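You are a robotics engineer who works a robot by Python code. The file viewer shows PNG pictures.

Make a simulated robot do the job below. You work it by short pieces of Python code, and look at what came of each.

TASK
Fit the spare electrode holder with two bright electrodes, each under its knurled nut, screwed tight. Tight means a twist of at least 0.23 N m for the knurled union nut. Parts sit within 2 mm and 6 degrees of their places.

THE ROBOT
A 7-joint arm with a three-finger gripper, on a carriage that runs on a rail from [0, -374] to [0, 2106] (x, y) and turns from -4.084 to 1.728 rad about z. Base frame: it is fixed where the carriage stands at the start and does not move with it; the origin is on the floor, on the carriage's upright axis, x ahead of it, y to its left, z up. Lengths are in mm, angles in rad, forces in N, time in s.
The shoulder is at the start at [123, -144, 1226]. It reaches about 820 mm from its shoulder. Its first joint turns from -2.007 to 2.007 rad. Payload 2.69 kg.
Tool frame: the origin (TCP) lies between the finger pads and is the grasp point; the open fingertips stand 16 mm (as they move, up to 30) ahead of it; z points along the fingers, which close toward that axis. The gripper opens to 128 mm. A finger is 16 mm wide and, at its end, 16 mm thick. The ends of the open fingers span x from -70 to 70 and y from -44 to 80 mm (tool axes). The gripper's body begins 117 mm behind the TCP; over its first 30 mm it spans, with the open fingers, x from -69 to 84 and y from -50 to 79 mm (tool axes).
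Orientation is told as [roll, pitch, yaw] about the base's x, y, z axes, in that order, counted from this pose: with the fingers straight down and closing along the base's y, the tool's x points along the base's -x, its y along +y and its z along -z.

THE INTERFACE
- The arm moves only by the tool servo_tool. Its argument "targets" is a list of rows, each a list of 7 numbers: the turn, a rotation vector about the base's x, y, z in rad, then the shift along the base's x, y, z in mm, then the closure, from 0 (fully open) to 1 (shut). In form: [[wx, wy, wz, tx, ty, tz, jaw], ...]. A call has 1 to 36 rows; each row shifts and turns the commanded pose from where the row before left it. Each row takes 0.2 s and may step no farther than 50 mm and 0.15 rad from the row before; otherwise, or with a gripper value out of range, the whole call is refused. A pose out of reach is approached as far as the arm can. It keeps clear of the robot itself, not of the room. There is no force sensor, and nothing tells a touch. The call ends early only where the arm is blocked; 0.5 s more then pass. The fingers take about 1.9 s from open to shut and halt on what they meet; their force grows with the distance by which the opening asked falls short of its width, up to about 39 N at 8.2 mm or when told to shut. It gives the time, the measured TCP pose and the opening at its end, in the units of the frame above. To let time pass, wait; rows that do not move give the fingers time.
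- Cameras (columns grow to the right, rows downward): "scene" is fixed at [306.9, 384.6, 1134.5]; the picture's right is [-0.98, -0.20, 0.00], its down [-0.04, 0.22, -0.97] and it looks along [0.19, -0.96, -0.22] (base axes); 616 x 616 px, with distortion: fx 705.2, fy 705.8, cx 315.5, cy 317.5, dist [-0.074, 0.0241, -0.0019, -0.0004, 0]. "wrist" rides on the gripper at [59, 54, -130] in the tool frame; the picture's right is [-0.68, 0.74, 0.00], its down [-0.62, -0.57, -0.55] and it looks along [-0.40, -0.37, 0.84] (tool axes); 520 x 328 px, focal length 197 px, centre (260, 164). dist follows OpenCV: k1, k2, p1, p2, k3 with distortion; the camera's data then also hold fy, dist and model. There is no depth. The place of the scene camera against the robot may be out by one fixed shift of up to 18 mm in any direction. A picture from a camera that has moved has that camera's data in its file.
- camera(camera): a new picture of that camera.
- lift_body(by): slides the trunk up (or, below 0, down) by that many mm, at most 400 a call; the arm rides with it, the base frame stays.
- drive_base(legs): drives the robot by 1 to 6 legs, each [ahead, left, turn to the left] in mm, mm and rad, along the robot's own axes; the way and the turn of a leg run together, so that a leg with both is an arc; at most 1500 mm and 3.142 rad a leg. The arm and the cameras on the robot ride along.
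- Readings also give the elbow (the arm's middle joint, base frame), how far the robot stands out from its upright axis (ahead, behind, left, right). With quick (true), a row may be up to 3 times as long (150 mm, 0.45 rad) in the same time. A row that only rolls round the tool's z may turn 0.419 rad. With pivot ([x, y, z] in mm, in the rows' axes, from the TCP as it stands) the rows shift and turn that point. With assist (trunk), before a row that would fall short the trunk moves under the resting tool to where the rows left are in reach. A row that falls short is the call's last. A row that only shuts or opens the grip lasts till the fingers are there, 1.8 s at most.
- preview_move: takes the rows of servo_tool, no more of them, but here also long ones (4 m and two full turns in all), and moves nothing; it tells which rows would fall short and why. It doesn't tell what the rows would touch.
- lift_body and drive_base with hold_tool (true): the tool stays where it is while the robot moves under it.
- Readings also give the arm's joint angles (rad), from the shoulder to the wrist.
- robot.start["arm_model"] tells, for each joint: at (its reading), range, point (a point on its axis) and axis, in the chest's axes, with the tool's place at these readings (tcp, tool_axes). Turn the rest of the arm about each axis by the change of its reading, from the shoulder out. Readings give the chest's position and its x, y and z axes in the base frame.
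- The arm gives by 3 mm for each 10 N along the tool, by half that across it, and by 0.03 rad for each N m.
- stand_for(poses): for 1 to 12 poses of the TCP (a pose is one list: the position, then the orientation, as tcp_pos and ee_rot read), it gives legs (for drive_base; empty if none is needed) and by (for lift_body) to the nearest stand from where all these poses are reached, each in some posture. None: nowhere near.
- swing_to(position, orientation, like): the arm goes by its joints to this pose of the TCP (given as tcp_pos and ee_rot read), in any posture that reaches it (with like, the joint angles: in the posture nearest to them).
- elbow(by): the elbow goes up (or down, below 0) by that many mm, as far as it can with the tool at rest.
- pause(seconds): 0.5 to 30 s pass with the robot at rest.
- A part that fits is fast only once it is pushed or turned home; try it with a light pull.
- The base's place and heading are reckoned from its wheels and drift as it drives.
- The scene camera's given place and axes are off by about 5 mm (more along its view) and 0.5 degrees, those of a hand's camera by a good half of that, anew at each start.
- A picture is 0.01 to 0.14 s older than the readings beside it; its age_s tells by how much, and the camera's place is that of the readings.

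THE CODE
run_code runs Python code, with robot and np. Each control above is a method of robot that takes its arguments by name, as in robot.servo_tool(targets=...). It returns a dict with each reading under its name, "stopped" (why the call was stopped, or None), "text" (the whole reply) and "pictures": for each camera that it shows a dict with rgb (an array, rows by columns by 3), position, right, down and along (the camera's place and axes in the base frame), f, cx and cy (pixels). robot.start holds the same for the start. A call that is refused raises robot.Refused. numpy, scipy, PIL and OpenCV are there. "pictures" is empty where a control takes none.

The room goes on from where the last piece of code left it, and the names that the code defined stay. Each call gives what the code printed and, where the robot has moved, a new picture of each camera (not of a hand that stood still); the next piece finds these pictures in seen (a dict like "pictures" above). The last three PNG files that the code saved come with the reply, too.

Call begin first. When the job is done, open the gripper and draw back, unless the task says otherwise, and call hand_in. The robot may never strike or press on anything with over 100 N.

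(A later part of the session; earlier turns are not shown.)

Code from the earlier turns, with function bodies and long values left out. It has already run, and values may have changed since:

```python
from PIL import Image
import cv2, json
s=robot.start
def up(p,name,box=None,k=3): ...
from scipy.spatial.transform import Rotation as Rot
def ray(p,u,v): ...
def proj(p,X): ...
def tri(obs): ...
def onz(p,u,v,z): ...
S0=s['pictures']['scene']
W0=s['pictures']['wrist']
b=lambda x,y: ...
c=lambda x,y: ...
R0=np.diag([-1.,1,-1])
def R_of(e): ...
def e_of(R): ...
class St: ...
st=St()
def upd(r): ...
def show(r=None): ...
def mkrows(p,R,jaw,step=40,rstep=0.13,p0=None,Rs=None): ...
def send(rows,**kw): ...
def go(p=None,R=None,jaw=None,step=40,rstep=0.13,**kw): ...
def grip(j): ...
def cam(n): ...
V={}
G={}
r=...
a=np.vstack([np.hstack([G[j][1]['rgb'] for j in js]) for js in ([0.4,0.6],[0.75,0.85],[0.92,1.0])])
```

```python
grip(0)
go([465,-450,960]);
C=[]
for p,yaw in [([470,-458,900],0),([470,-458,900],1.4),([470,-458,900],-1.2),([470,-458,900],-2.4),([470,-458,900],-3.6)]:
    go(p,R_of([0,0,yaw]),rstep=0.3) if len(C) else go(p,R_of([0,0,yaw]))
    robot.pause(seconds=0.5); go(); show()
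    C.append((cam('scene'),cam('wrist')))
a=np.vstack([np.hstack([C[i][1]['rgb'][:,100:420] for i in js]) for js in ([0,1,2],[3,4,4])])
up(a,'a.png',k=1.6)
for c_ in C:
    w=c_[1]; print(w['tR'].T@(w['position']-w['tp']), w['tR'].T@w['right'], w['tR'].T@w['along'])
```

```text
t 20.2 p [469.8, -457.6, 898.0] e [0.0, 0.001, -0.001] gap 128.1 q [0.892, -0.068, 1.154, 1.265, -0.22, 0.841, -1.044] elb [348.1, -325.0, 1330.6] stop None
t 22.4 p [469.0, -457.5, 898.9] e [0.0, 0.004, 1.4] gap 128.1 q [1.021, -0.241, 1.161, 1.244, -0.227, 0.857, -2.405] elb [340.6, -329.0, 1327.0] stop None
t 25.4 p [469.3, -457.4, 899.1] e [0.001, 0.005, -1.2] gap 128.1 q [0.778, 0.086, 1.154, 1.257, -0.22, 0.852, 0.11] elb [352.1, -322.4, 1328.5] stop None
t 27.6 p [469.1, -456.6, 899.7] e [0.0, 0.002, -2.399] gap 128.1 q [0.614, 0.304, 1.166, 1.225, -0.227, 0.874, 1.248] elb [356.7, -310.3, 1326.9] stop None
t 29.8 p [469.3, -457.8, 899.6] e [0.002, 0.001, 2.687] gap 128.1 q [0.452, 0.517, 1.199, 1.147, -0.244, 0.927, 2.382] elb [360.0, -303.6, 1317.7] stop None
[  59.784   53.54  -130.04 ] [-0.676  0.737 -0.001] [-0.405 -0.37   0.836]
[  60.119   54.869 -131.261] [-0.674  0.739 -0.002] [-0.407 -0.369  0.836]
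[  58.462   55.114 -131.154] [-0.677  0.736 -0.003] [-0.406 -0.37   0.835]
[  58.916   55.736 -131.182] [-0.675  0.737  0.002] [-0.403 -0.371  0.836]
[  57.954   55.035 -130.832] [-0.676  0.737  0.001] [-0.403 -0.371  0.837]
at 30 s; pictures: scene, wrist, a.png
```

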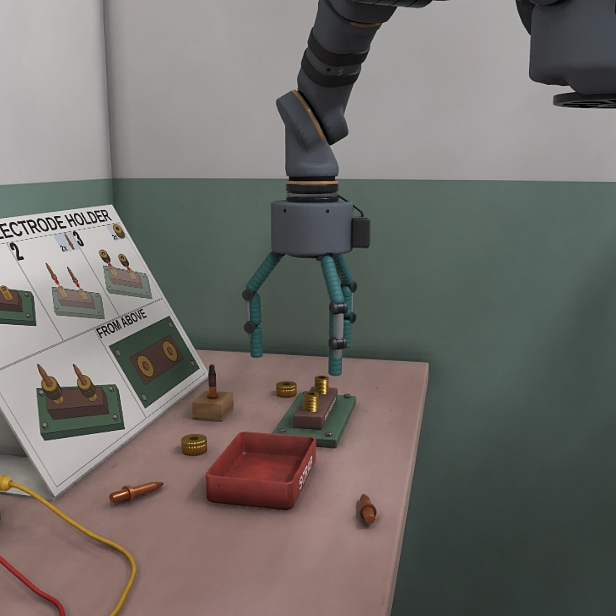

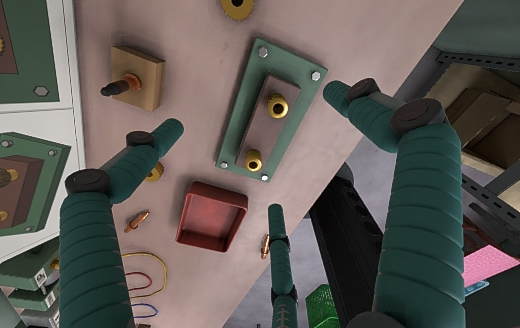

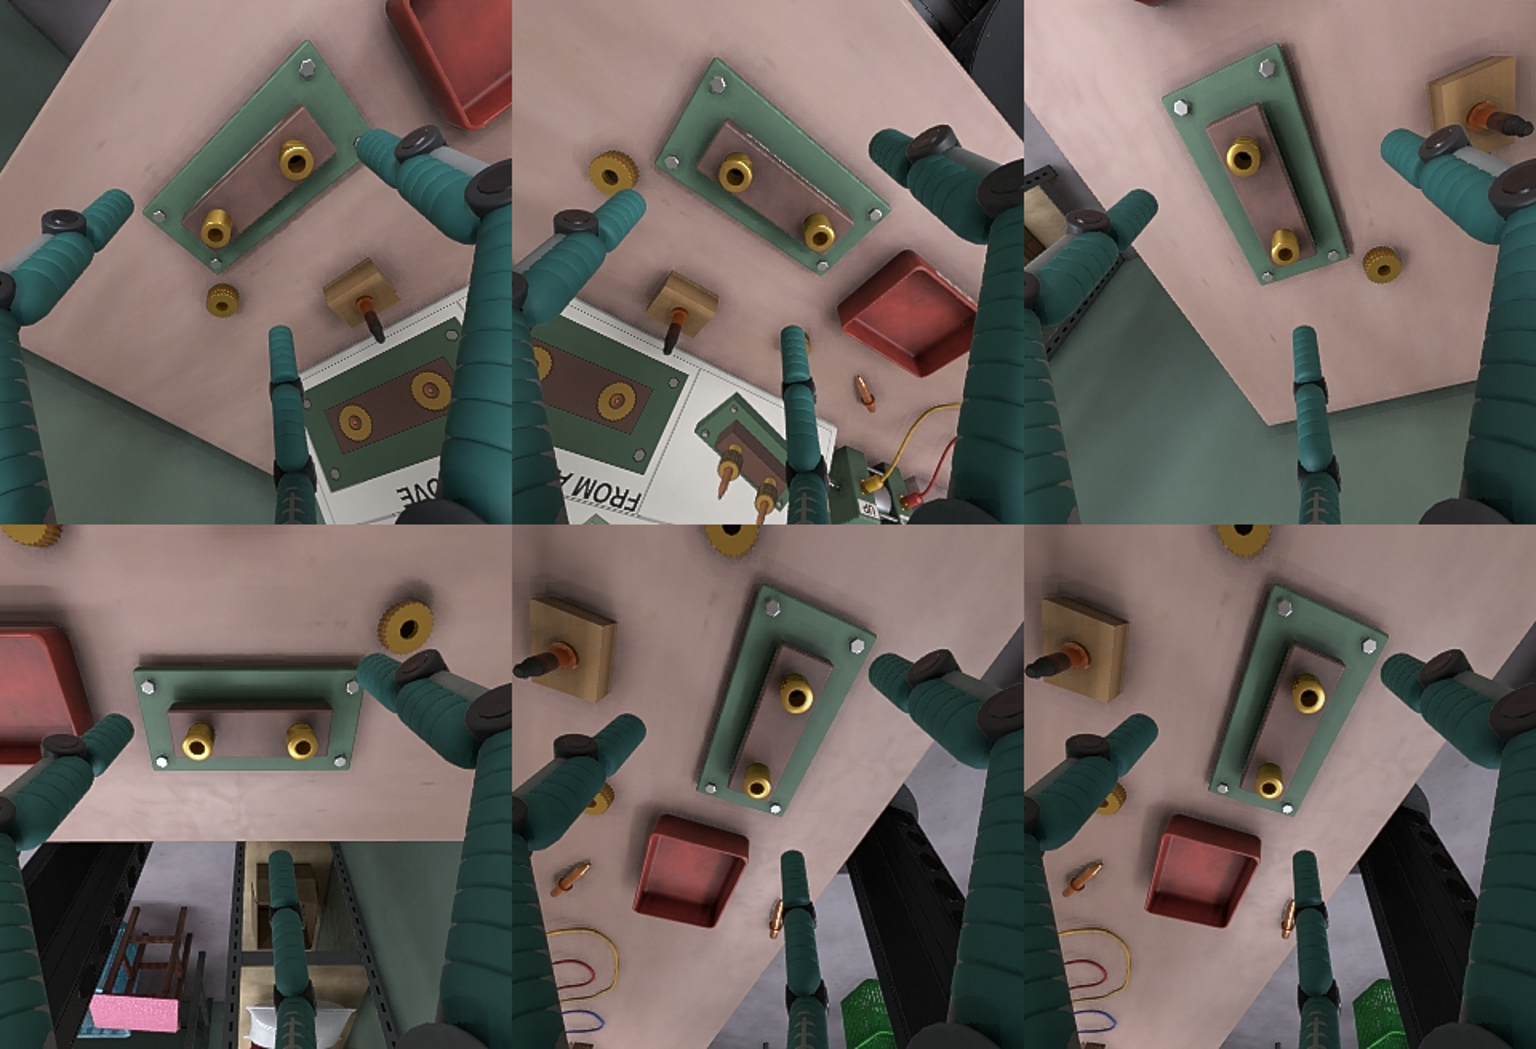

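```python
from PIL import ImageDraw
from scipy.optimize import least_squares
def patch(p,u,v,h=12,k=8):
    M=np.array([[1/k,0,u-h+0.5/k],[0,1/k,v-h+0.5/k]])
    return cv2.warpAffine(p['rgb'],M,(2*h*k,2*h*k),flags=cv2.INTER_CUBIC|cv2.WARP_INVERSE_MAP)
from scipy import ndimage as ndi
def refine(p,u,v,kind,h=9):
    k=8
    for it in range(2):
        a=patch(p,u,v,h,k).astype(float)
        if kind=='bolt':
            m=((a[...,1]-a[...,0])/(a[...,1]+10)<0.13)
        else:
            br=a[...,0]
            c0=br[h*k-16:h*k+16,h*k-16:h*k+16].min()
            m=br<(c0+0.45*(np.percentile(br[h*k-44:h*k+44,h*k-44:h*k+44],70)-c0))
        L,n=ndi.label(m)
        if n==0: return None
        best=None
        for i in range(1,n+1):
            yy,xx=np.nonzero(L==i)
            if len(xx)<100: continue
            d=np.hypot(xx.mean()-h*k,yy.mean()-h*k)
            if best is None or d<best[0]: best=(d,xx.mean(),yy.mean(),len(xx))
        if best is None: return None
        u=u-h+(best[1]+0.5)/k; v=v-h+(best[2]+0.5)/k
    return u,v
# features: b1 (-x,-y) b2 (-x,+y) b3 (+x,+y) b4 (+x,-y), hF (far, -y), hN (near), nF
f=lambda i,x,y:((x-512*(i%3))/1.6+100-0.2,(y-525*(i//3))/1.6-0.2)
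raw={0:dict(b1=(159,215),b2=(307,67),b4=(216,264),hF=(215,235),hN=(296,161),nF=(222,304)),
1:dict(b1=(717,85),b2=(876,214),b3=(822,265),b4=(671,162),hF=(735,175),hN=(820,237),nF=(610,177)),
2:dict(b1=(1267,275),b2=(1181,107),b3=(1267,67),b4=(1333,256),hF=(1283,252),hN=(1241,158),nF=(1384,269)),
3:dict(b1=(340,761),b2=(162,761),b3=(148,687),b4=(352,687),hF=(303,747),hN=(197,747),nF=(408,629)),
4:dict(b1=(857,645),b2=(775,808),b3=(710,788),b4=(772,607),hF=(797,697),hN=(757,788))}
obs=[];tiles=[]
for i,d in raw.items():
    row=[]
    for n in ['b1','b2','b3','b4','hF','hN','nF']:
        if n in d:
            u,v=f(i,*d[n]); q=refine(C[i][1],u,v,'bolt' if n[0]=='b' else 'hole',h=7 if n[0]=='b' else 9)
            if q is None or np.hypot(q[0]-u,q[1]-v)>1.2: print('bad',i,n,q,u,v); q=(u,v)
            obs.append((C[i][1],n,q[0],q[1]))
            t=patch(C[i][1],*q,12,8).copy(); cv2.drawMarker(t,(96,96),(255,0,0),cv2.MARKER_CROSS,12,1); row.append(t)
        else: row.append(np.zeros((192,192,3),np.uint8))
    tiles.append(np.hstack(row))
up(np.vstack(tiles),'a.png',k=1)
for n in ['b1','b2','b3','b4','hF','hN','nF']:
    print(n,tri([(p,u,v) for p,m,u,v in obs if m==n]))
```

```text
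bad 0 b1 (np.float64(196.481360683027), np.float64(137.8188443814809)) 199.175 134.175
bad 0 b4 (np.float64(233.81888720183156), np.float64(168.97157261187766)) 234.8 164.8
bad 1 b2 (np.float64(329.47708879746), np.float64(136.55998479078957)) 327.3 133.55
bad 1 b3 (np.float64(294.68058463247615), np.float64(169.83497119586994)) 293.55 165.425
bad 2 b1 (np.float64(251.68344155339423), np.float64(176.92074017795025)) 251.675 171.675
bad 2 b4 (np.float64(294.11579563150997), np.float64(164.05349804923029)) 292.925 159.8
bad 2 hF (np.float64(262.86444431831626), np.float64(158.65240292738895)) 261.675 157.3
bad 3 b1 (np.float64(314.0676051180074), np.float64(151.01599622139395)) 312.3 147.3
bad 3 b2 (np.float64(200.96093617273525), np.float64(149.1476926988943)) 201.05 147.3
bad 4 b2 (np.float64(263.02583189066047), np.float64(179.13644161318814)) 264.175 176.675
bad 4 b3 (np.float64(222.1173895274032), np.float64(168.30654747867075)) 223.55 164.175
b1 (array([ 433.615, -522.306,  815.311]), [0.2, 0.6, 0.6, 0.4, 0.9])
b2 (array([ 433.438, -385.162,  815.973]), [1.0, 1.0, 0.1, 0.9, 0.1])
b3 (array([ 490.45 , -384.858,  815.997]), [0.3, 0.5, 0.6, 0.2])
b4 (array([ 490.705, -521.947,  817.65 ]), [0.2, 0.5, 0.2, 0.5, 0.3])
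hF (array([ 461.997, -486.603,  850.726]), [0.9, 0.2, 1.0, 0.4, 0.3])
hN (array([ 461.967, -420.266,  850.999]), [0.7, 0.2, 0.5, 0.4, 0.5])
nF (array([ 525.537, -550.5  ,  816.236]), [0.8, 0.3, 0.4, 0.9])
at 30 s; pictures: a.png
```

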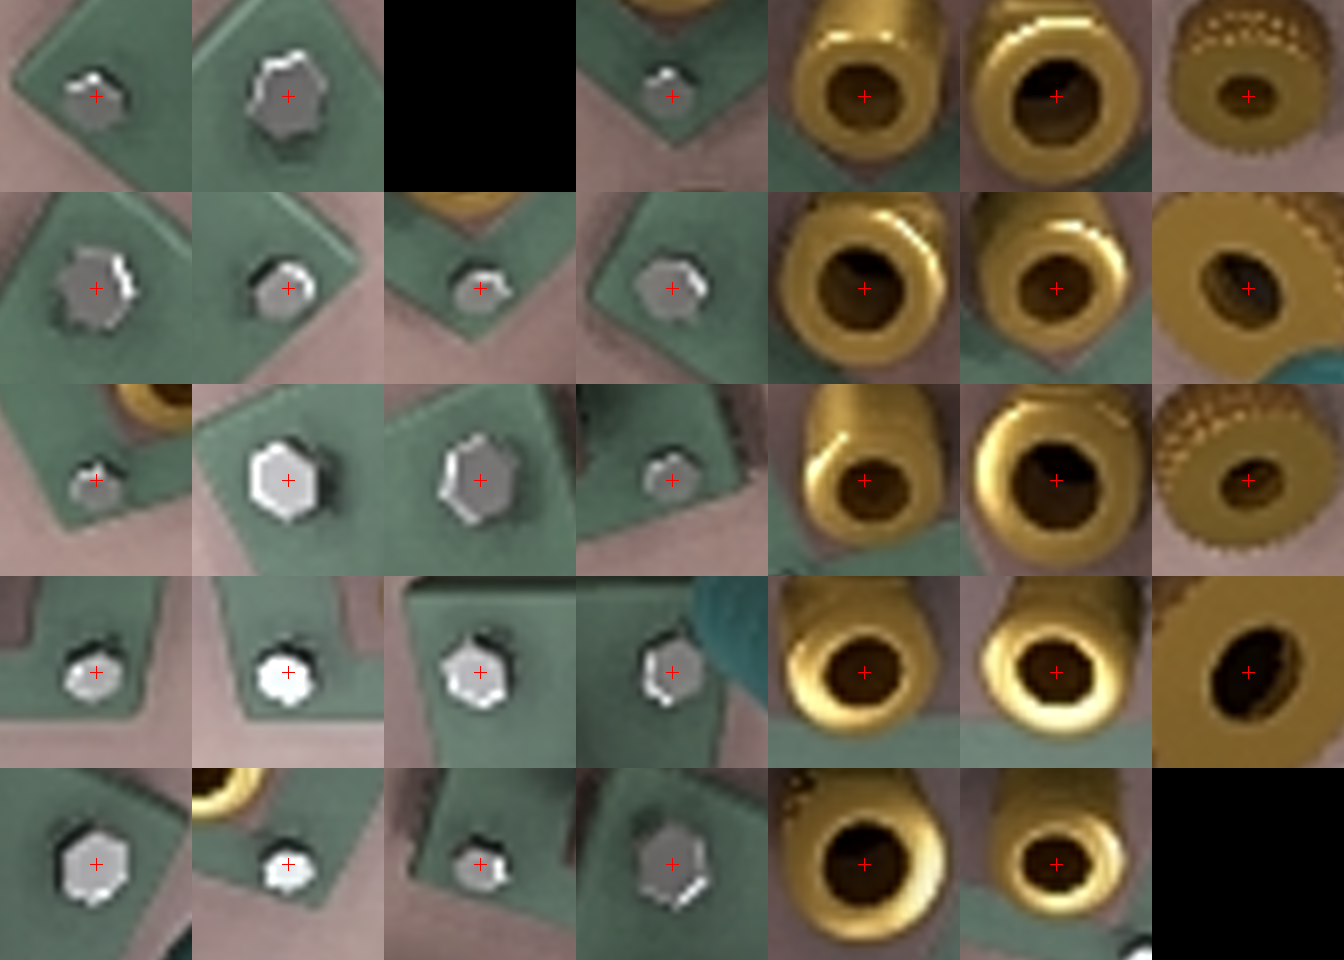

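```python
names=['b1','b2','b3','b4','hF','hN','nF']
man=[[(96,100),(288,95),None,(670,94),(865,97),(1057,101),(1248,96)],
[(96,289),(285,290),(481,291),(672,288),(862,290),(1056,289),(1241,290)],
[(97,485),(284,481),(479,479),(672,478),(873,490),(1056,485),(1252,483)],
[(93,675),(285,677),(477,675),(673,671),(865,672),(1055,671),(1256,673)],
[(95,867),(287,869),(480,869),(673,866),(865,865),(1056,864),None]]
obs2=[]
for p,n,u,v in obs:
    i=[k for k in range(5) if C[k][1] is p][0]; j=names.index(n)
    x,y=man[i][j]; obs2.append((p,n,u+(x-96-192*j)/8,v+(y-96-192*i)/8))
g=lambda x,y:((x+.5)/3-.5,(y+.5)/3-.5)
for n,xy in dict(b1=(668,405),b2=(853,231),b3=(921,317),b4=(737,468),hF=(743,428),hN=(841,345),nF=(744,527)).items(): obs2.append((V['w1'],n,*g(*xy)))
for n,xy in dict(b1=(440,659),b2=(562,549),b3=(640,601),hF=(484,702),hN=(549,651),nF=(531,741)).items(): obs2.append((V['w3'],n,*g(*xy)))
def camR(p): 
    M=np.stack([p['right'],p['down'],p['along']],1); U,_,Vt=np.linalg.svd(M); return U@Vt
allw=[c_[1] for c_ in C]+[V['w1'],V['w2'],V['w3'],G[1.0][1]]
Tc=np.mean([w['tR'].T@(w['position']-w['tp']) for w in allw],0)
Rc=Rot.from_matrix(np.array([w['tR'].T@camR(w) for w in allw])).mean().as_matrix()
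print(Tc,Rc)
def fixcam(p,x,mode='cam'):
    q=dict(p)
    if mode=='cam': R=camR(p); o=np.array(p['position'])
    else: R=p['tR']@Rc; o=p['tp']+p['tR']@Tc
    q['position']=o+R@x[:3]; R=R@Rot.from_rotvec(x[3:6]).as_matrix()
    q['right'],q['down'],q['along']=R.T
    return q
X0=np.array([tri([(p,u,v) for p,m,u,v in obs2 if m==n])[0] for n in names])
for mode in ['cam','tcp']:
    def res(x):
        X=x[6:].reshape(-1,3)
        r=[proj(fixcam(p,x,mode),X[names.index(n)])[0]-(u,v) for p,n,u,v in obs2]
        return np.r_[np.ravel(r),x[:3]/3*0.3,x[3:6]/0.006*0.3]
    o=least_squares(res,np.r_[np.zeros(6),X0.ravel()])
    print(mode,np.sqrt(np.mean(o.fun[:-6]**2)),o.x[:3],o.x[3:6]*1000); print(o.x[6:].reshape(-1,3))
    if mode=='cam': oc=o
```

```text
[  59.052   54.483 -130.718] [[-0.676 -0.616 -0.404]
 [ 0.737 -0.565 -0.371]
 [ 0.    -0.549  0.836]]
cam 0.3798942154007793 [-2.519 -2.924 -2.462] [-7.259 10.581  7.866]
[[ 432.495 -523.775  811.636]
 [ 432.564 -383.242  812.396]
 [ 491.093 -382.941  812.225]
 [ 490.921 -523.847  812.706]
 [ 461.832 -487.776  847.309]
 [ 461.946 -419.39   847.33 ]
 [ 527.096 -553.615  812.425]]
tcp 0.2872006898087131 [-0.123 -1.959 -2.903] [-4.675  3.005  3.596]
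[[ 432.938 -523.078  812.916]
 [ 432.867 -382.788  813.852]
 [ 490.899 -382.62   813.333]
 [ 491.126 -523.189  813.743]
 [ 462.17  -487.078  848.616]
 [ 462.199 -418.876  848.75 ]
 [ 526.66  -552.24   814.305]]
at 30 s; pictures: none, as the robot has not moved
```

```python
def zoom(p,box,k,grid=10,pts=None):
    x0,y0,x1,y1=box
    M=np.array([[1/k,0,x0],[0,1/k,y0]])
    a=cv2.warpAffine(p['rgb'],M,(int((x1-x0)*k),int((y1-y0)*k)),flags=cv2.INTER_CUBIC|cv2.WARP_INVERSE_MAP)
    if pts is not None:
        for u,v in pts: cv2.circle(a,(int(round((u-x0)*k*16)),int(round((v-y0)*k*16))),20,(255,255,0),-1,cv2.LINE_AA,4)
    return a
def sv(a,n): Image.fromarray(a).save(n)
avg=dict(S0); avg['rgb']=np.mean([S0['rgb'],V['s1']['rgb'],G[1.0][0]['rgb'],G[0.92][0]['rgb']],0).astype(np.uint8)
sv(zoom(avg,(265,365,365,455),12),'a.png')
sv(np.vstack([np.hstack([zoom(C[i][0],(240,330,400,400),5) for i in js]) for js in ([0,1],[2,3],[4,4])]),'b.png')
```

```text
at 30 s; pictures: a.png, b.png
```

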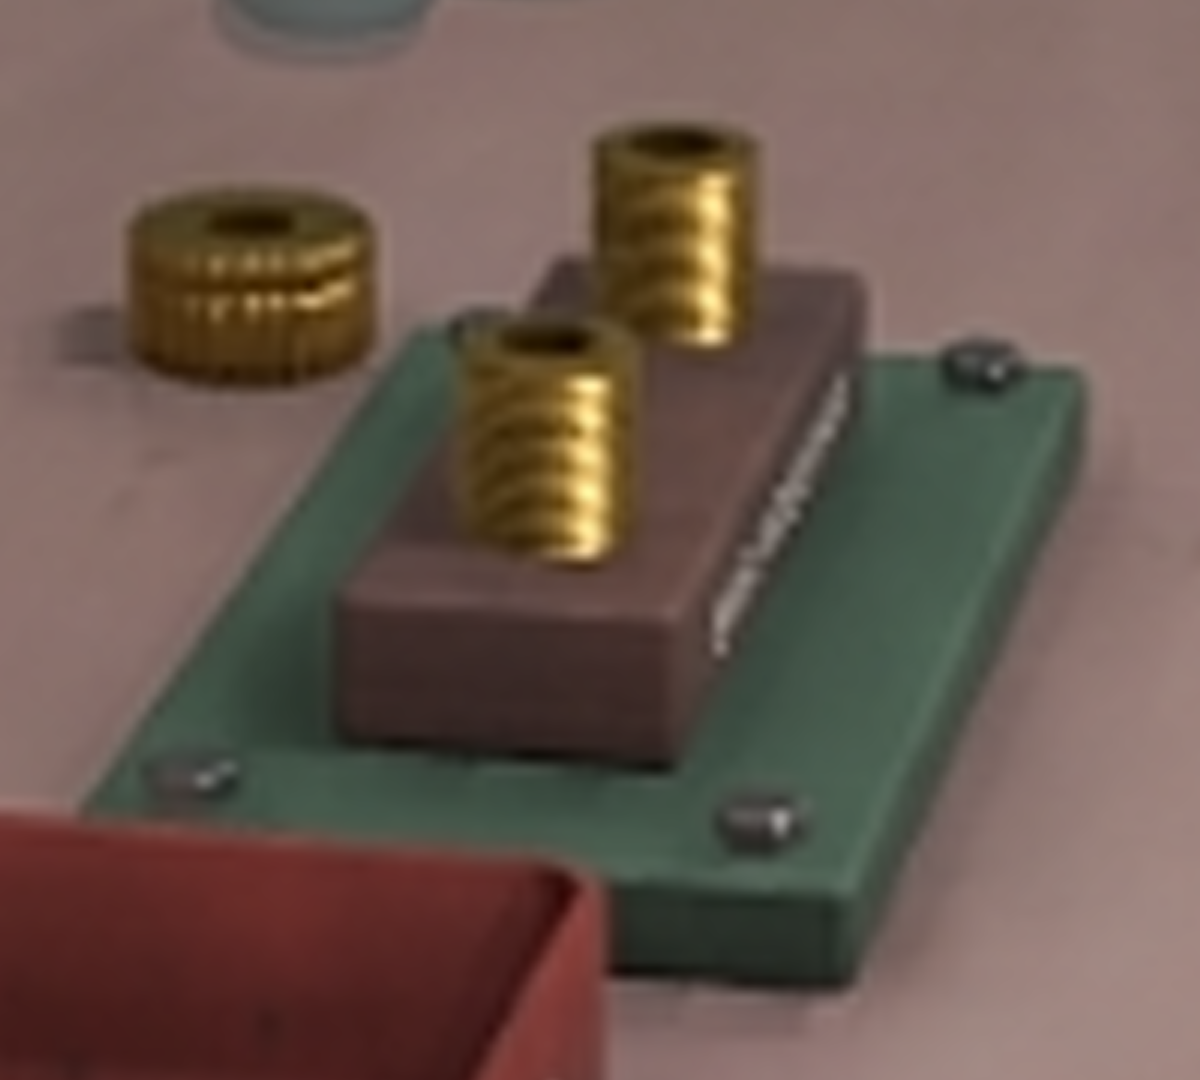

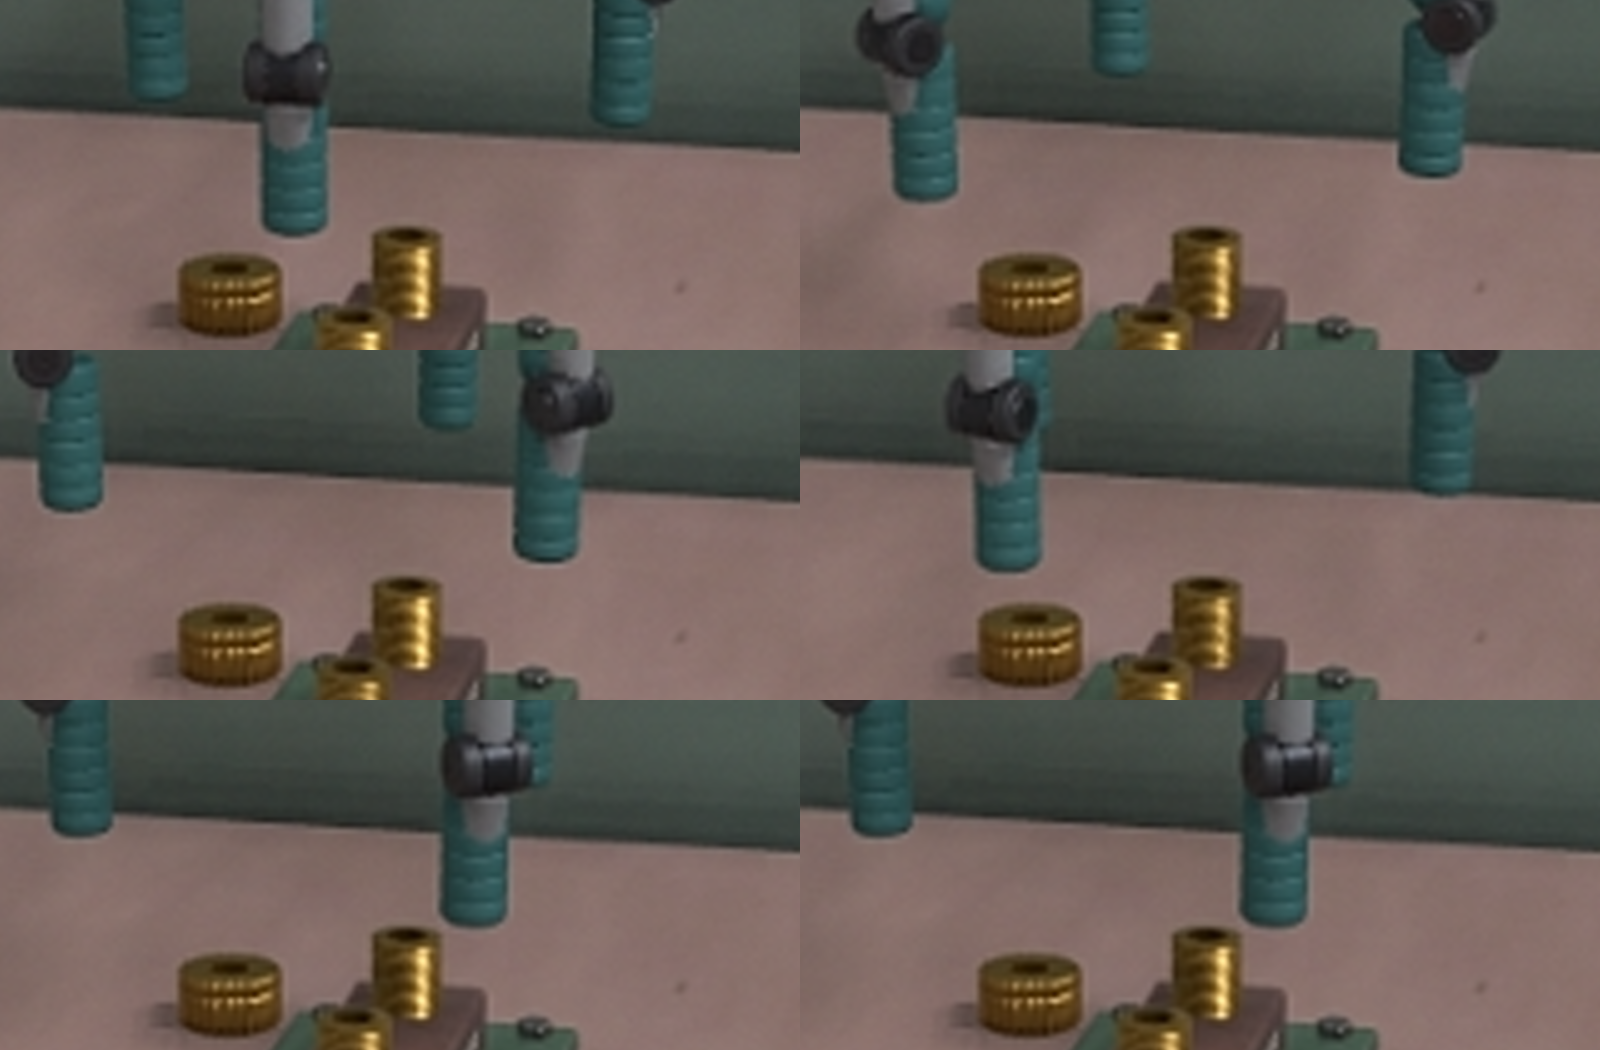

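```python
S0=dict(S0);S0['tp']=np.array(s['tcp_pos']);S0['tR']=R_of(s['ee_rot'])
def tips(gap,z): 
    r=gap/2+8
    return np.array([[r*np.cos(a),r*np.sin(a),z] for a in np.radians([90,210,330])])
rows=[];cen=[]
for p in [S0,V['s1'],V['s2'],V['s3']]:
    uv=proj(p,p['tp']+tips(128,16)@p['tR'].T); row=[]
    for u,v in uv:
        u,v=int(u)-5,int(v)-3; cen.append((p,u-20,v-20)); row.append(zoom(p,(u-20,v-20,u+20,v+20),7.5))
    rows.append(np.hstack(row))
sv(np.vstack(rows),'a.png')
```

```text
at 30 s; pictures: a.png
```

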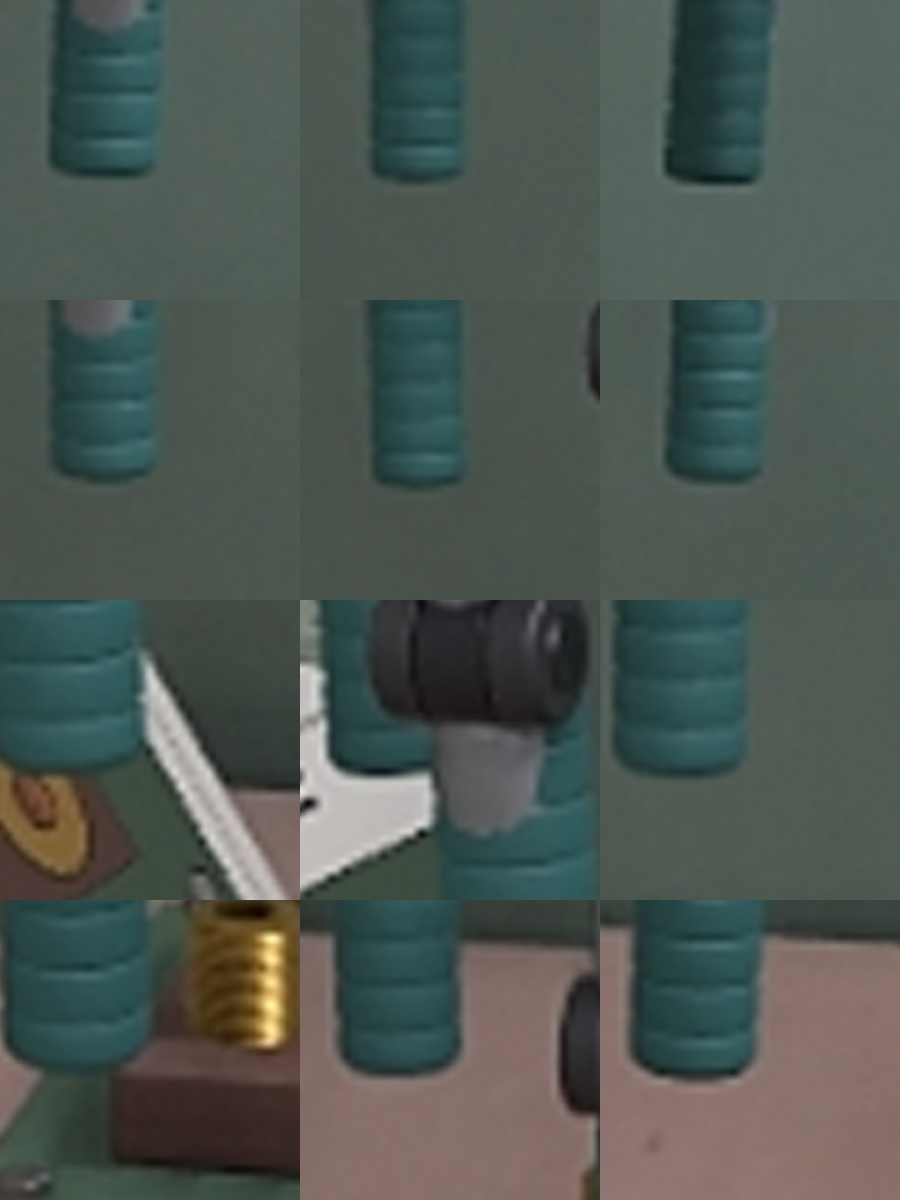

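```python
tp_=[(103,180),(418,184),(713,185),(105,483),(419,490),(714,485),(66,775),None,(681,778),(78,1074),(400,1077),(694,1081)]
fobs=[]
for i,((p,u0,v0),xy) in enumerate(zip(cen,tp_)):
    if xy: fobs.append((p,i%3,u0+(xy[0]-300*(i%3))/7.5,v0+(xy[1]-300*(i//3))/7.5))
for i,l in enumerate([[(158,102),(295,237),(621,127)],[(126,202),(320,77),(631,178)],[(72,162),(447,81),(547,212)],[(208,222),(642,146)],[(81,138),(474,225)]]):
    p=C[i][0]; uv=proj(p,p['tp']+tips(128,16)@p['tR'].T)-(10,2)
    for x,y in l:
        u,v=240+x/5,330+y/5; j=int(np.argmin(np.linalg.norm(uv-(u,v),axis=1))); fobs.append((p,j,u,v))
sobs=[(n,265+x/12,365+y/12) for n,(x,y) in dict(b1=(982,364),b2=(760,820),b3=(191,774),hF=(677,143),hN=(545,341),nF=(253,220)).items()]
# poses: average of the TCP reading and the one implied by the wrist camera's reading
def avgpose(w):
    Rw=camR(w)@Rc.T; cpos=0.5*(w['position']+w['tp']+w['tR']@Tc)
    R=Rot.from_matrix(np.array([Rw,w['tR']])).mean().as_matrix()
    return 0.5*(w['position']-R@Tc+w['tp']),R
W0=dict(W0);W0['tp']=S0['tp'];W0['tR']=S0['tR']
pairs=C+[(V['s1'],V['w1']),(V['s2'],V['w2']),(V['s3'],V['w3']),(S0,W0)]
def idx(p): return [i for i,(a,b_) in enumerate(pairs) if a is p or b_ is p][0]
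P0=[avgpose(w) for _,w in pairs]
def wcam(p,tp,tR,x):
    q=dict(p); R=tR@Rc; q['position']=tp+tR@Tc+R@x[:3]; R=R@Rot.from_rotvec(x[3:6]).as_matrix(); q['right'],q['down'],q['along']=R.T; return q
nP=len(pairs)
def res(x,parts=False):
    xw,xs=x[:6],x[6:12]; X=x[12:33].reshape(-1,3); D=x[33:].reshape(-1,6)
    P=[(p+d[:3],Rot.from_rotvec(d[3:]).as_matrix()@R) for (p,R),d in zip(P0,D)]
    r1=np.array([proj(wcam(p,*P[idx(p)],xw),X[names.index(n)])[0]-(u,v) for p,n,u,v in obs2])
    sc=fixcam(S0,xs)
    r2=np.array([proj(sc,X[names.index(n)])[0]-(u,v) for n,u,v in sobs])
    r3=[]
    for p,j,u,v in fobs:
        tp,tR=P[idx(p)]; T=tp+tR@tips(128,16)[j]; d=sc['position']-T; d[2]=0; T=T+5.5*d/np.linalg.norm(d)
        r3.append(proj(sc,T)[0]-(u,v))
    r3=np.array(r3)
    if parts: return r1,r2,r3,D
    return np.r_[r1.ravel()/0.2,r2.ravel()/0.2,r3.ravel()/0.3,xw[:3]/2.5,xw[3:]/0.005,xs[:3]/12,xs[3:]/0.009,(D[:,:3]/0.4).ravel(),(D[:,3:]/0.0015).ravel()]
o=least_squares(res,np.r_[np.zeros(12),X0.ravel(),np.zeros(6*nP)],x_scale='jac')
r1,r2,r3,D=res(o.x,True); print([np.sqrt((r**2).mean()) for r in (r1,r2,r3)])
cov=np.linalg.inv(o.jac.T@o.jac); sd=np.sqrt(np.diag(cov))
XW,XS=o.x[:6],o.x[6:12]; print(XW,sd[:6]);print(XS,sd[6:12]); print(o.x[12:33].reshape(-1,3),sd[12:33].reshape(-1,3)[4]); print(D[:,:3],D[:,3:]*1000); print(r2)
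L=dict(zip(names,o.x[12:33].reshape(-1,3)))
```

```text
[np.float64(0.14677472886077814), np.float64(0.1784766099158744), np.float64(0.20576092025729717)]
[-0.23  -1.044 -3.418 -0.004  0.003  0.003] [0.325 0.364 0.523 0.001 0.001 0.001]
[14.253  3.276 -3.381  0.004 -0.003 -0.   ] [0.805 0.77  0.868 0.001 0.001 0.001]
[[ 432.771 -523.223  814.477]
 [ 432.6   -383.22   814.787]
 [ 490.745 -383.157  814.792]
 [ 490.812 -523.283  815.462]
 [ 461.881 -487.355  850.146]
 [ 461.942 -419.349  850.07 ]
 [ 526.26  -552.354  816.031]] [0.195 0.215 0.283]
[[-0.701  0.238  0.801]
 [-0.09   0.062 -0.036]
 [-0.135 -0.082  0.201]
 [-0.474 -0.161 -0.227]
 [ 0.097 -0.124 -0.004]
 [ 1.012  0.004 -0.943]
 [ 0.673  0.217  0.445]
 [-0.558 -0.168 -0.04 ]
 [ 0.192  0.012 -0.194]] [[-0.011  0.551 -0.247]
 [ 0.794  0.164 -0.24 ]
 [-0.544 -0.64  -0.138]
 [-0.18  -0.509 -0.261]
 [ 0.342 -0.168  0.801]
 [-0.766  0.119  0.837]
 [-0.2    0.25  -0.809]
 [-0.107 -1.237  0.601]
 [-0.237  0.215  0.064]]
[[ 0.24  -0.018]
 [ 0.354 -0.219]
 [ 0.075 -0.033]
 [-0.123  0.059]
 [ 0.229  0.062]
 [-0.16   0.209]]
at 30 s; pictures: none, as the robot has not moved
```

```python
SC=fixcam(S0,XS)
def W():
    w=cam('wrist'); tp,tR=avgpose(w); q=wcam(w,tp,tR,XW); q['tp'],q['tR']=tp,tR; return q
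def S():
    p=cam('scene'); q=dict(SC); q['rgb']=p['rgb']; q['tp'],q['tR']=p['tp'],p['tR']; return q
def settle(t=0.5):
    r=robot.pause(seconds=t); upd(r); return r
go([440,-400,950],R_of([0,0,-2.4]),rstep=0.14)
go([375,-228,930],R_of([0,0,-1.2]),rstep=0.14)
EA=[]
for yaw in [-1.2,0.3]:
    go([372,-228,860],R_of([0,0,yaw])); settle(); show(); EA.append(W())
sv(np.hstack([zoom(w,(180,60,340,220),5) for w in EA]),'a.png')
sv(np.hstack([zoom(SC,(340,480,400,540),12),zoom(SC,(105,465,165,525),12)]),'b.png')
```

```text
t 35.5 p [372.2, -228.5, 859.3] e [0.003, -0.001, -1.2] gap 128.1 q [0.346, 0.473, 0.965, 2.4, 0.063, -0.26, 0.449] elb [382.7, -239.6, 1374.3] stop None
t 38.7 p [371.2, -229.7, 860.9] e [-0.001, 0.001, 0.299] gap 128.1 q [0.585, 0.08, 0.962, 2.438, 0.08, -0.298, -0.894] elb [393.4, -243.7, 1375.1] stop None
at 39 s; pictures: scene, wrist, a.png, b.png
```

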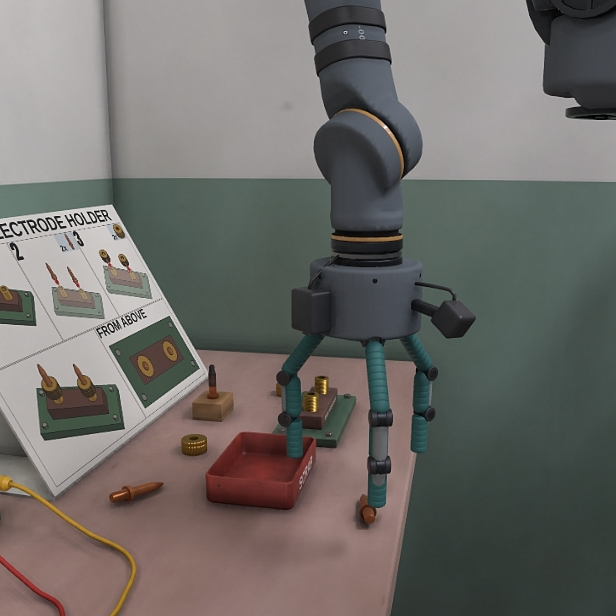

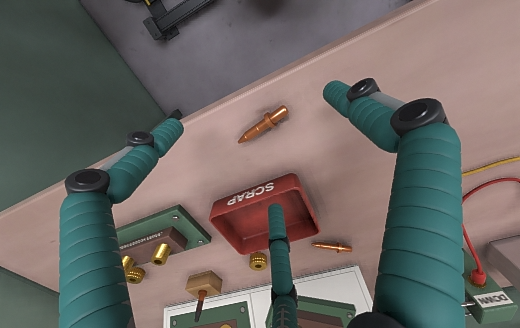

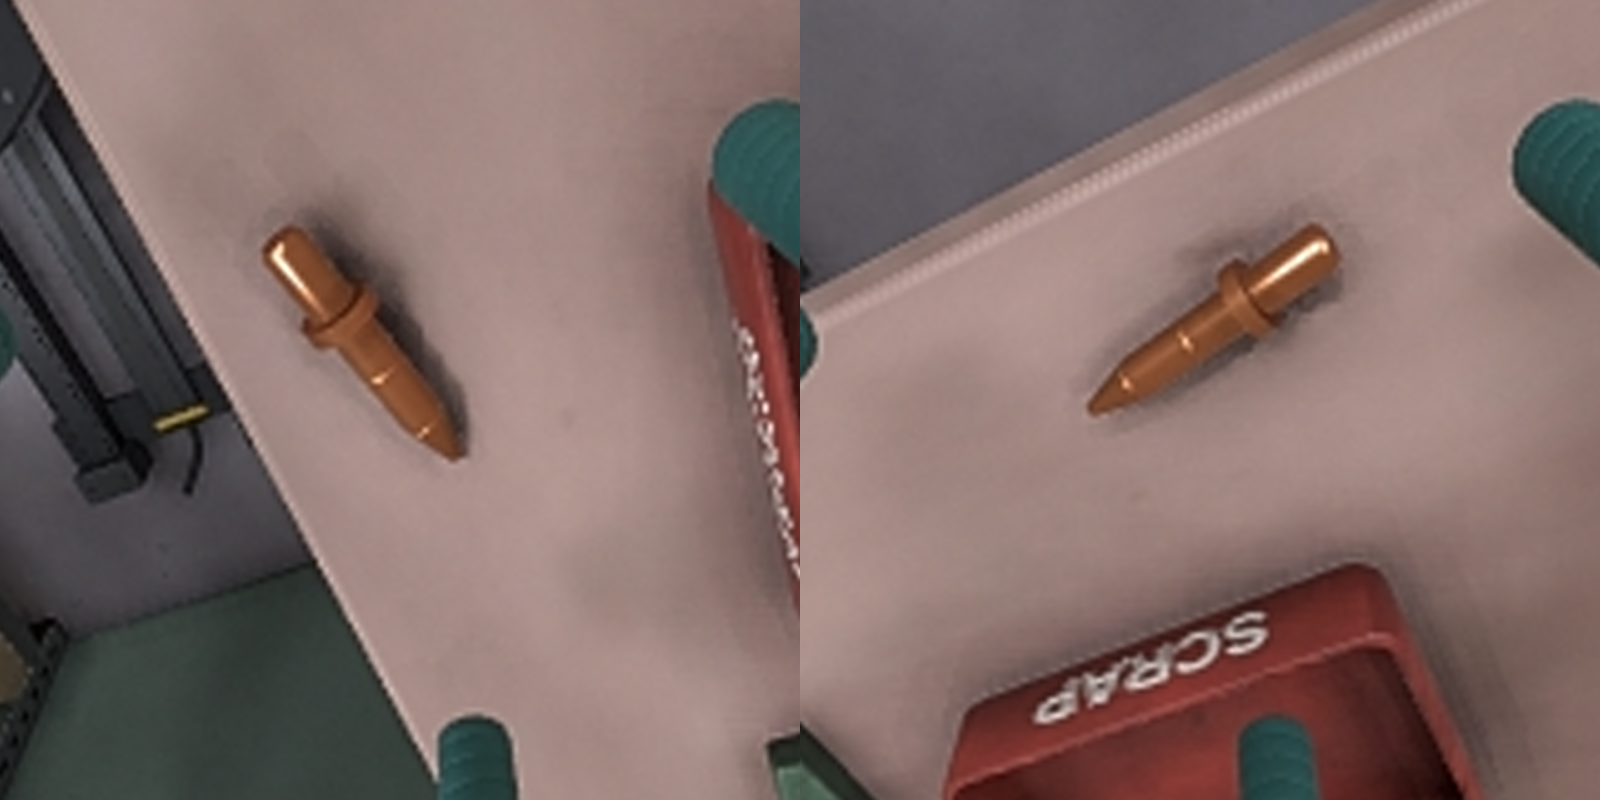

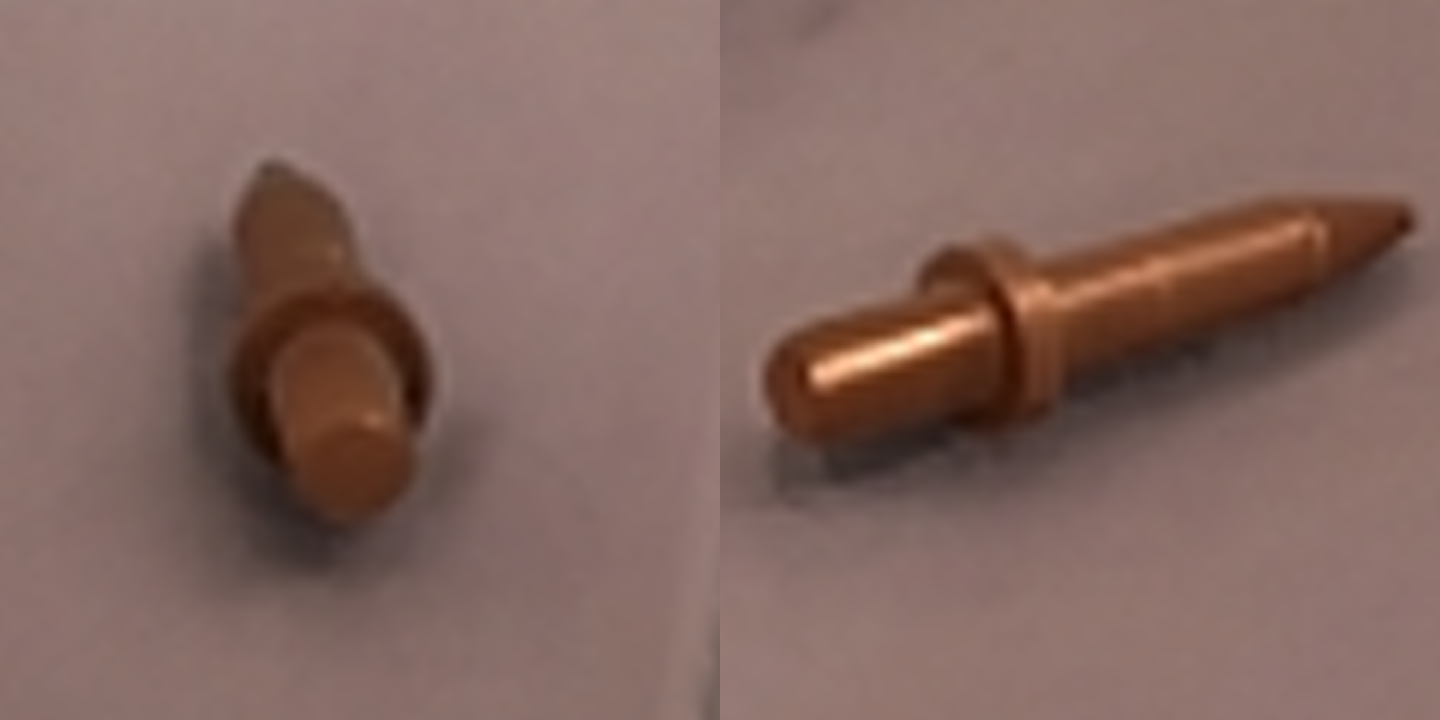

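```python
z5=lambda x,y:(180+x/5,60+y/5)
tipA=tri([(EA[0],*z5(458,457)),(EA[1],*z5(293,410)),(SC,340+272/12,480+172/12)]);print(tipA)
colA=tri([(EA[0],*z5(340,315)),(EA[1],*z5(450,298)),(SC,340+332/12,480+372/12)]);print(colA)
endA=tri([(EA[0],*z5(280,243)),(EA[1],*z5(528,241)),(SC,340+353/12,480+465/12)]);print(endA)
def frame(a):
    a=a/np.linalg.norm(a); u=np.cross(a,[0.3,0.5,0.81]); u/=np.linalg.norm(u); return a,u,np.cross(a,u)
TH=np.linspace(0,2*np.pi,36,endpoint=False)
def rings(c,a,prof):
    a,u,v=frame(a)
    return np.array([c+a*t+r*(np.outer(np.cos(TH),u)+np.outer(np.sin(TH),v)) for t,r in prof])
def rmask(p,box,k,c,a,prof):
    x0,y0,x1,y1=box; m=np.zeros((int((y1-y0)*k),int((x1-x0)*k)),np.uint8)
    uv=(proj(p,rings(c,a,prof).reshape(-1,3)).reshape(len(prof),-1,2)-(x0,y0))*k
    for i in range(len(prof)-1):
        h=cv2.convexHull(np.round(uv[i:i+2].reshape(-1,2)*16).astype(np.int32)); cv2.fillConvexPoly(m,h,255,cv2.LINE_8,4)
    return m
def eprof(d):
    rs,ls,rc,tc,r,l,lc,rt=d  # origin: underside of collar
    return [(-ls,rs-1.2),(-ls+1.2,rs),(0,rs),(0,rc),(tc,rc),(tc,r),(l,r),(l+lc,rt)]
def overlay(p,box,k,models,pts=None):
    a=zoom(p,box,k,pts=pts).copy()
    for c,ax,prof in models:
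        m=rmask(p,box,k,c,ax,prof); cs,_=cv2.findContours(m,cv2.RETR_EXTERNAL,cv2.CHAIN_APPROX_NONE); cv2.drawContours(a,cs,-1,(0,255,255),1)
    return a
def copper(a):
    a=a.astype(float); return (a[...,0]-a[...,2])/(a[...,0]+a[...,2]+1)
def boxaround(p,pts,m=12):
    uv=proj(p,pts); return (int(uv[:,0].min()-m),int(uv[:,1].min()-m),int(uv[:,0].max()+m),int(uv[:,1].max()+m))
def dirv(az,el): return np.array([np.cos(az)*np.cos(el),np.sin(az)*np.cos(el),np.sin(el)])
def fit_el(views,c,a,d,free_dims=False,k=6):
    boxes=[boxaround(p,[c-20*a,c+45*a],14) for p in views]
    tg=[]
    for p,bx in zip(views,boxes):
        z=zoom(p,bx,k); cp=copper(z); m=rmask(p,bx,k,c,a,eprof(d))>0
        bg=np.median(cp[~m]); fg=np.median(cp[m]); t=np.clip((cp-bg)/(fg-bg),0,1); t=np.clip((t-0.5)*3+0.5,0,1); t[z[...,0]>215]=1
        tg.append(cv2.GaussianBlur(t,(0,0),k*0.5))
    a,u,v=frame(a)
    def un(x): return c+x[:3],a+(x[3]*u+x[4]*v)/30,(np.array(d)+x[5:] if free_dims else d)
    def rs_(x):
        c_,a_,d_=un(x)
        return np.concatenate([(cv2.GaussianBlur(rmask(p,bx,k,c_,a_,eprof(d_))/255.,(0,0),k*0.5)-t)[::3,::3].ravel() for p,bx,t in zip(views,boxes,tg)])
    def jac(x): return np.stack([(rs_(x+0.25*e)-rs_(x-0.25*e))/0.5 for e in np.eye(len(x))],1)
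    o=least_squares(rs_,np.zeros(13 if free_dims else 5),jac=jac,max_nfev=20)
    c_,a_,d_=un(o.x); a_=a_/np.linalg.norm(a_)
    ims=[overlay(p,bx,8,[(c_,a_,eprof(d_))]) for p,bx in zip(views,boxes)]
    return c_,a_,d_,ims
def hcat(ims):
    h=max(i.shape[0] for i in ims); return np.hstack([np.pad(i,((0,h-i.shape[0]),(0,0),(0,0))) for i in ims])
a0=tipA[0]-endA[0]; print(np.linalg.norm(a0)); a0/=np.linalg.norm(a0)
cA,aA,ED,ims=fit_el(EA+[SC],colA[0]-1.5*a0,a0,[4.5,18,7.5,3,4.5,33,9,1.5],True)
print(cA,aA,ED); sv(hcat(ims),'a.png')
```

```text
(array([ 374.714, -256.521,  803.816]), [0.5, 0.3, 0.3])
(array([ 364.464, -215.095,  808.256]), [0.5, 0.2, 0.4])
(array([ 360.149, -197.113,  810.215]), [0.3, 0.5, 0.3])
61.50179878922017
[ 364.243 -213.042  807.666] [ 0.231 -0.964 -0.128] [ 4.796 16.637  7.617  4.84   4.814 32.383 12.887  1.413]
at 39 s; pictures: a.png
```

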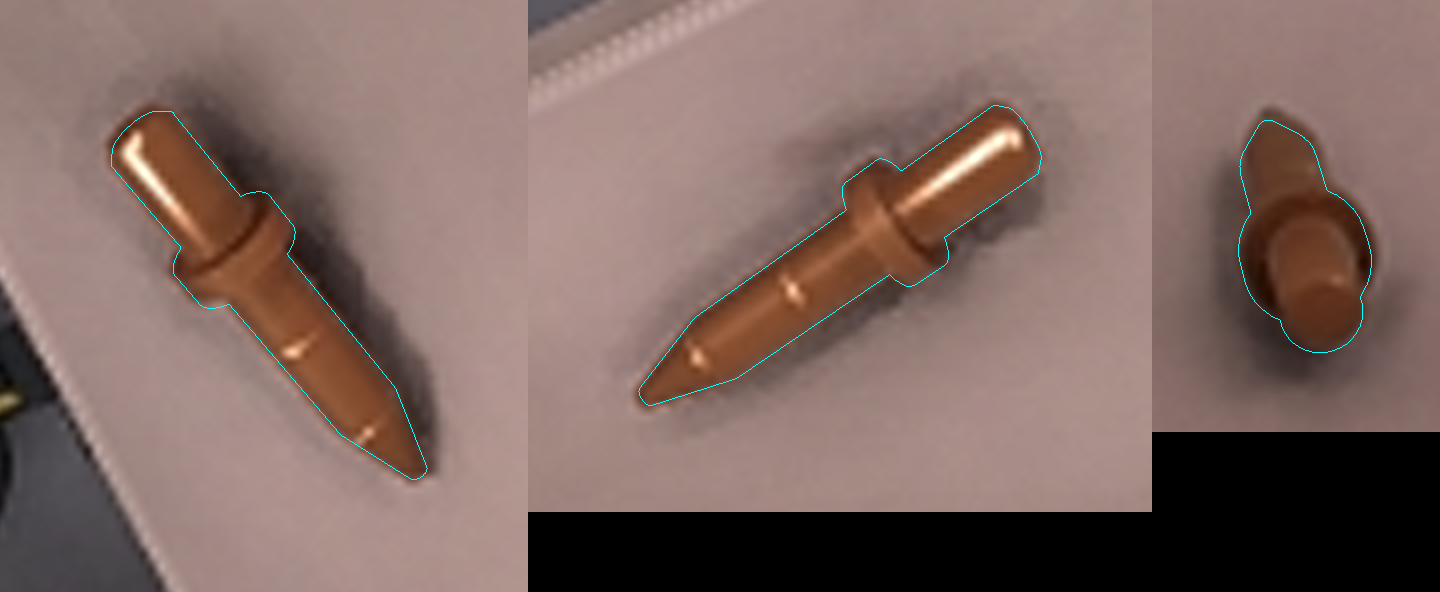

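```python
AM=s['arm_model']
def fk(q,chest=np.array([0,0,1246.])):
    R=np.eye(3);t=np.zeros(3);pts=[]
    for i in range(7):
        pt=np.array(AM['point'][i]);ax=np.array(AM['axis'][i]);ax=ax/np.linalg.norm(ax)
        pts.append(R@pt+t+chest)
        Ri=Rot.from_rotvec(ax*(q[i]-AM['at'][i])).as_matrix()
        t=R@(pt-Ri@pt)+t;R=R@Ri
    return R@np.array(AM['tcp'])+t+chest,R@np.array(AM['tool_axes']).T,np.array(pts)
print(fk(st.last['joint angles'])[0],st.p)
ED=np.array([4.9,17,7.8,4.2,4.9,33.5,12.3,1.4])
def Rins(phi,az=0,pitch=0):
    # tool z heading az, pitched down by pitch; tool azimuth phi points up
    z=dirv(az,-pitch); upv=np.array([0,0,1.])-z*z[2]; upv/=np.linalg.norm(upv); sd=np.cross(z,upv)
    return np.stack([upv,sd,z],1)@Rot.from_rotvec([0,0,-np.radians(phi)]).as_matrix()
def prev(p,R):
    w=Rot.from_matrix(R@st.cR.T).as_rotvec()
    return robot.preview_move(targets=[[float(x) for x in list(w)+list(np.array(p)-st.cp)+[st.jaw]]])['text']
for phi in [300,120,60,0]:
    R=Rins(phi); 
    print(phi,e_of(R),robot.stand_for(poses=[[437,-419,900]+list(e_of(R)),[437,-419,872]+list(e_of(R)),[437,-487,872]+list(e_of(R))])['text'])
    print(prev([437,-419,930],R))
print('edge',onz(SC,428,363,800),onz(SC,393,612,800),onz(EA[0],*z5(150,260),800),onz(EA[0],*z5(400,715),800))
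print('tray',[onz(SC,*b(*x),830) for x in [(465,535),(808,572),(903,393),(603,368)]],onz(SC,*b(810,675),800))
print('B',tri([(SC,105+1415/12-60,465+218/12),(wcam(V['w1'],*P0[5],XW),*g(1242,254))]),tri([(SC,105+80/12,465+385/12),(wcam(V['w1'],*P0[5],XW),*g(1380,224))]))
print('nut2',tri([(SC,*b(416,393)),(wcam(V['w2'],*P0[6],XW),*g(688,537))]))
```

```text
[ 371.508 -228.852  867.121] [ 371.2 -229.7  860.9]
300 [-1.571  0.524  1.571] legs: []
by: -200.0
every row is in reach
120 [ 1.571 -0.524 -1.571] legs: []
by: -200.0
every row is in reach
60 [ 1.571  0.524 -1.571] legs: []
by: -200.0
every row is in reach
solution.py:74: UserWarning: Gimbal lock detected. Setting third angle to zero since it is not possible to uniquely determine all angles.
0 [3.142 1.571 0.   ] legs: []
by: -200.0
every row is in reach
edge [ 332.752 -752.182  800.   ] [326.88  -77.993 800.   ] [ 332.599 -193.172  800.   ] [ 333.218 -328.263  800.   ]
tray [array([ 524.616, -218.307,  830.   ]), array([ 437.394, -215.851,  830.   ]), array([ 437.178, -328.803,  830.   ]), array([ 523.949, -329.608,  830.   ])] [ 438.402 -221.073  800.   ]
B (array([ 581.612, -239.243,  804.531]), [0.9, 0.9]) (array([ 610.747, -185.365,  811.71 ]), [0.0, 0.0])
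nut2 (array([ 581.931, -334.318,  815.419]), [0.5, 0.5])
at 39 s; pictures: scene, wrist
```

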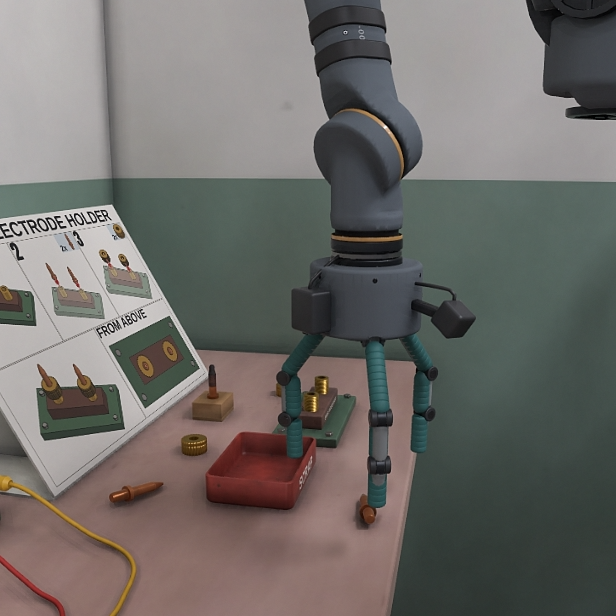

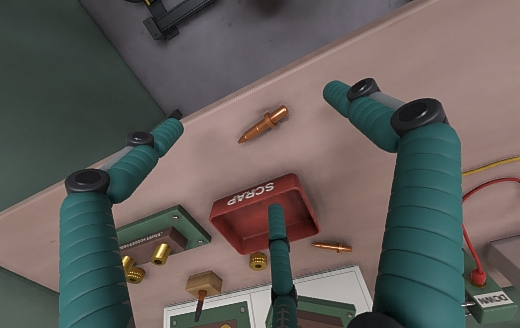

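```python
ims=[]
for j in G:
    sp,w=G[j]; tp,tR=avgpose(w); q=dict(SC); q['rgb']=sp['rgb']; gap=max(2.5,128*(1-j))
    zs=np.arange(16,36,0.1); out=[]
    for k in (0,2):
        T=np.array([tp+tR@tips(gap,z)[k] for z in zs]); d=SC['position']-T[0]; d[2]=0; T=T+5.5*d/np.linalg.norm(d)
        uv=proj(q,T).astype(np.float32); col=cv2.remap(q['rgb'].astype(np.float32),uv[None,:,0],uv[None,:,1],cv2.INTER_LINEAR)[0]
        gr=col[:,1]-col[:,0]; mid=(gr[:20].mean()+gr[-15:].mean())/2
        out.append(round(zs[np.nonzero(gr>mid)[0].max()],1))
    print(j,gap,out)
    ims.append(overlay(q,(260,335,360,390),5,[(tp+tR@t,tR[:,2],[(-10,8),(out[0]-2,8),(out[0],6)]) for t in tips(gap,0)]))
sv(np.vstack([np.hstack(ims[:3]),np.hstack(ims[3:])]),'a.png')
```

```text
0.4 76.8 [np.float64(28.0), np.float64(27.7)]
0.6 51.2 [np.float64(29.8), np.float64(29.5)]
0.75 32.0 [np.float64(29.2), np.float64(29.3)]
0.85 19.200000000000003 [np.float64(28.6), np.float64(28.4)]
0.92 10.239999999999995 [np.float64(27.6), np.float64(27.6)]
1.0 2.5 [np.float64(26.4), np.float64(26.5)]
at 39 s; pictures: a.png
```

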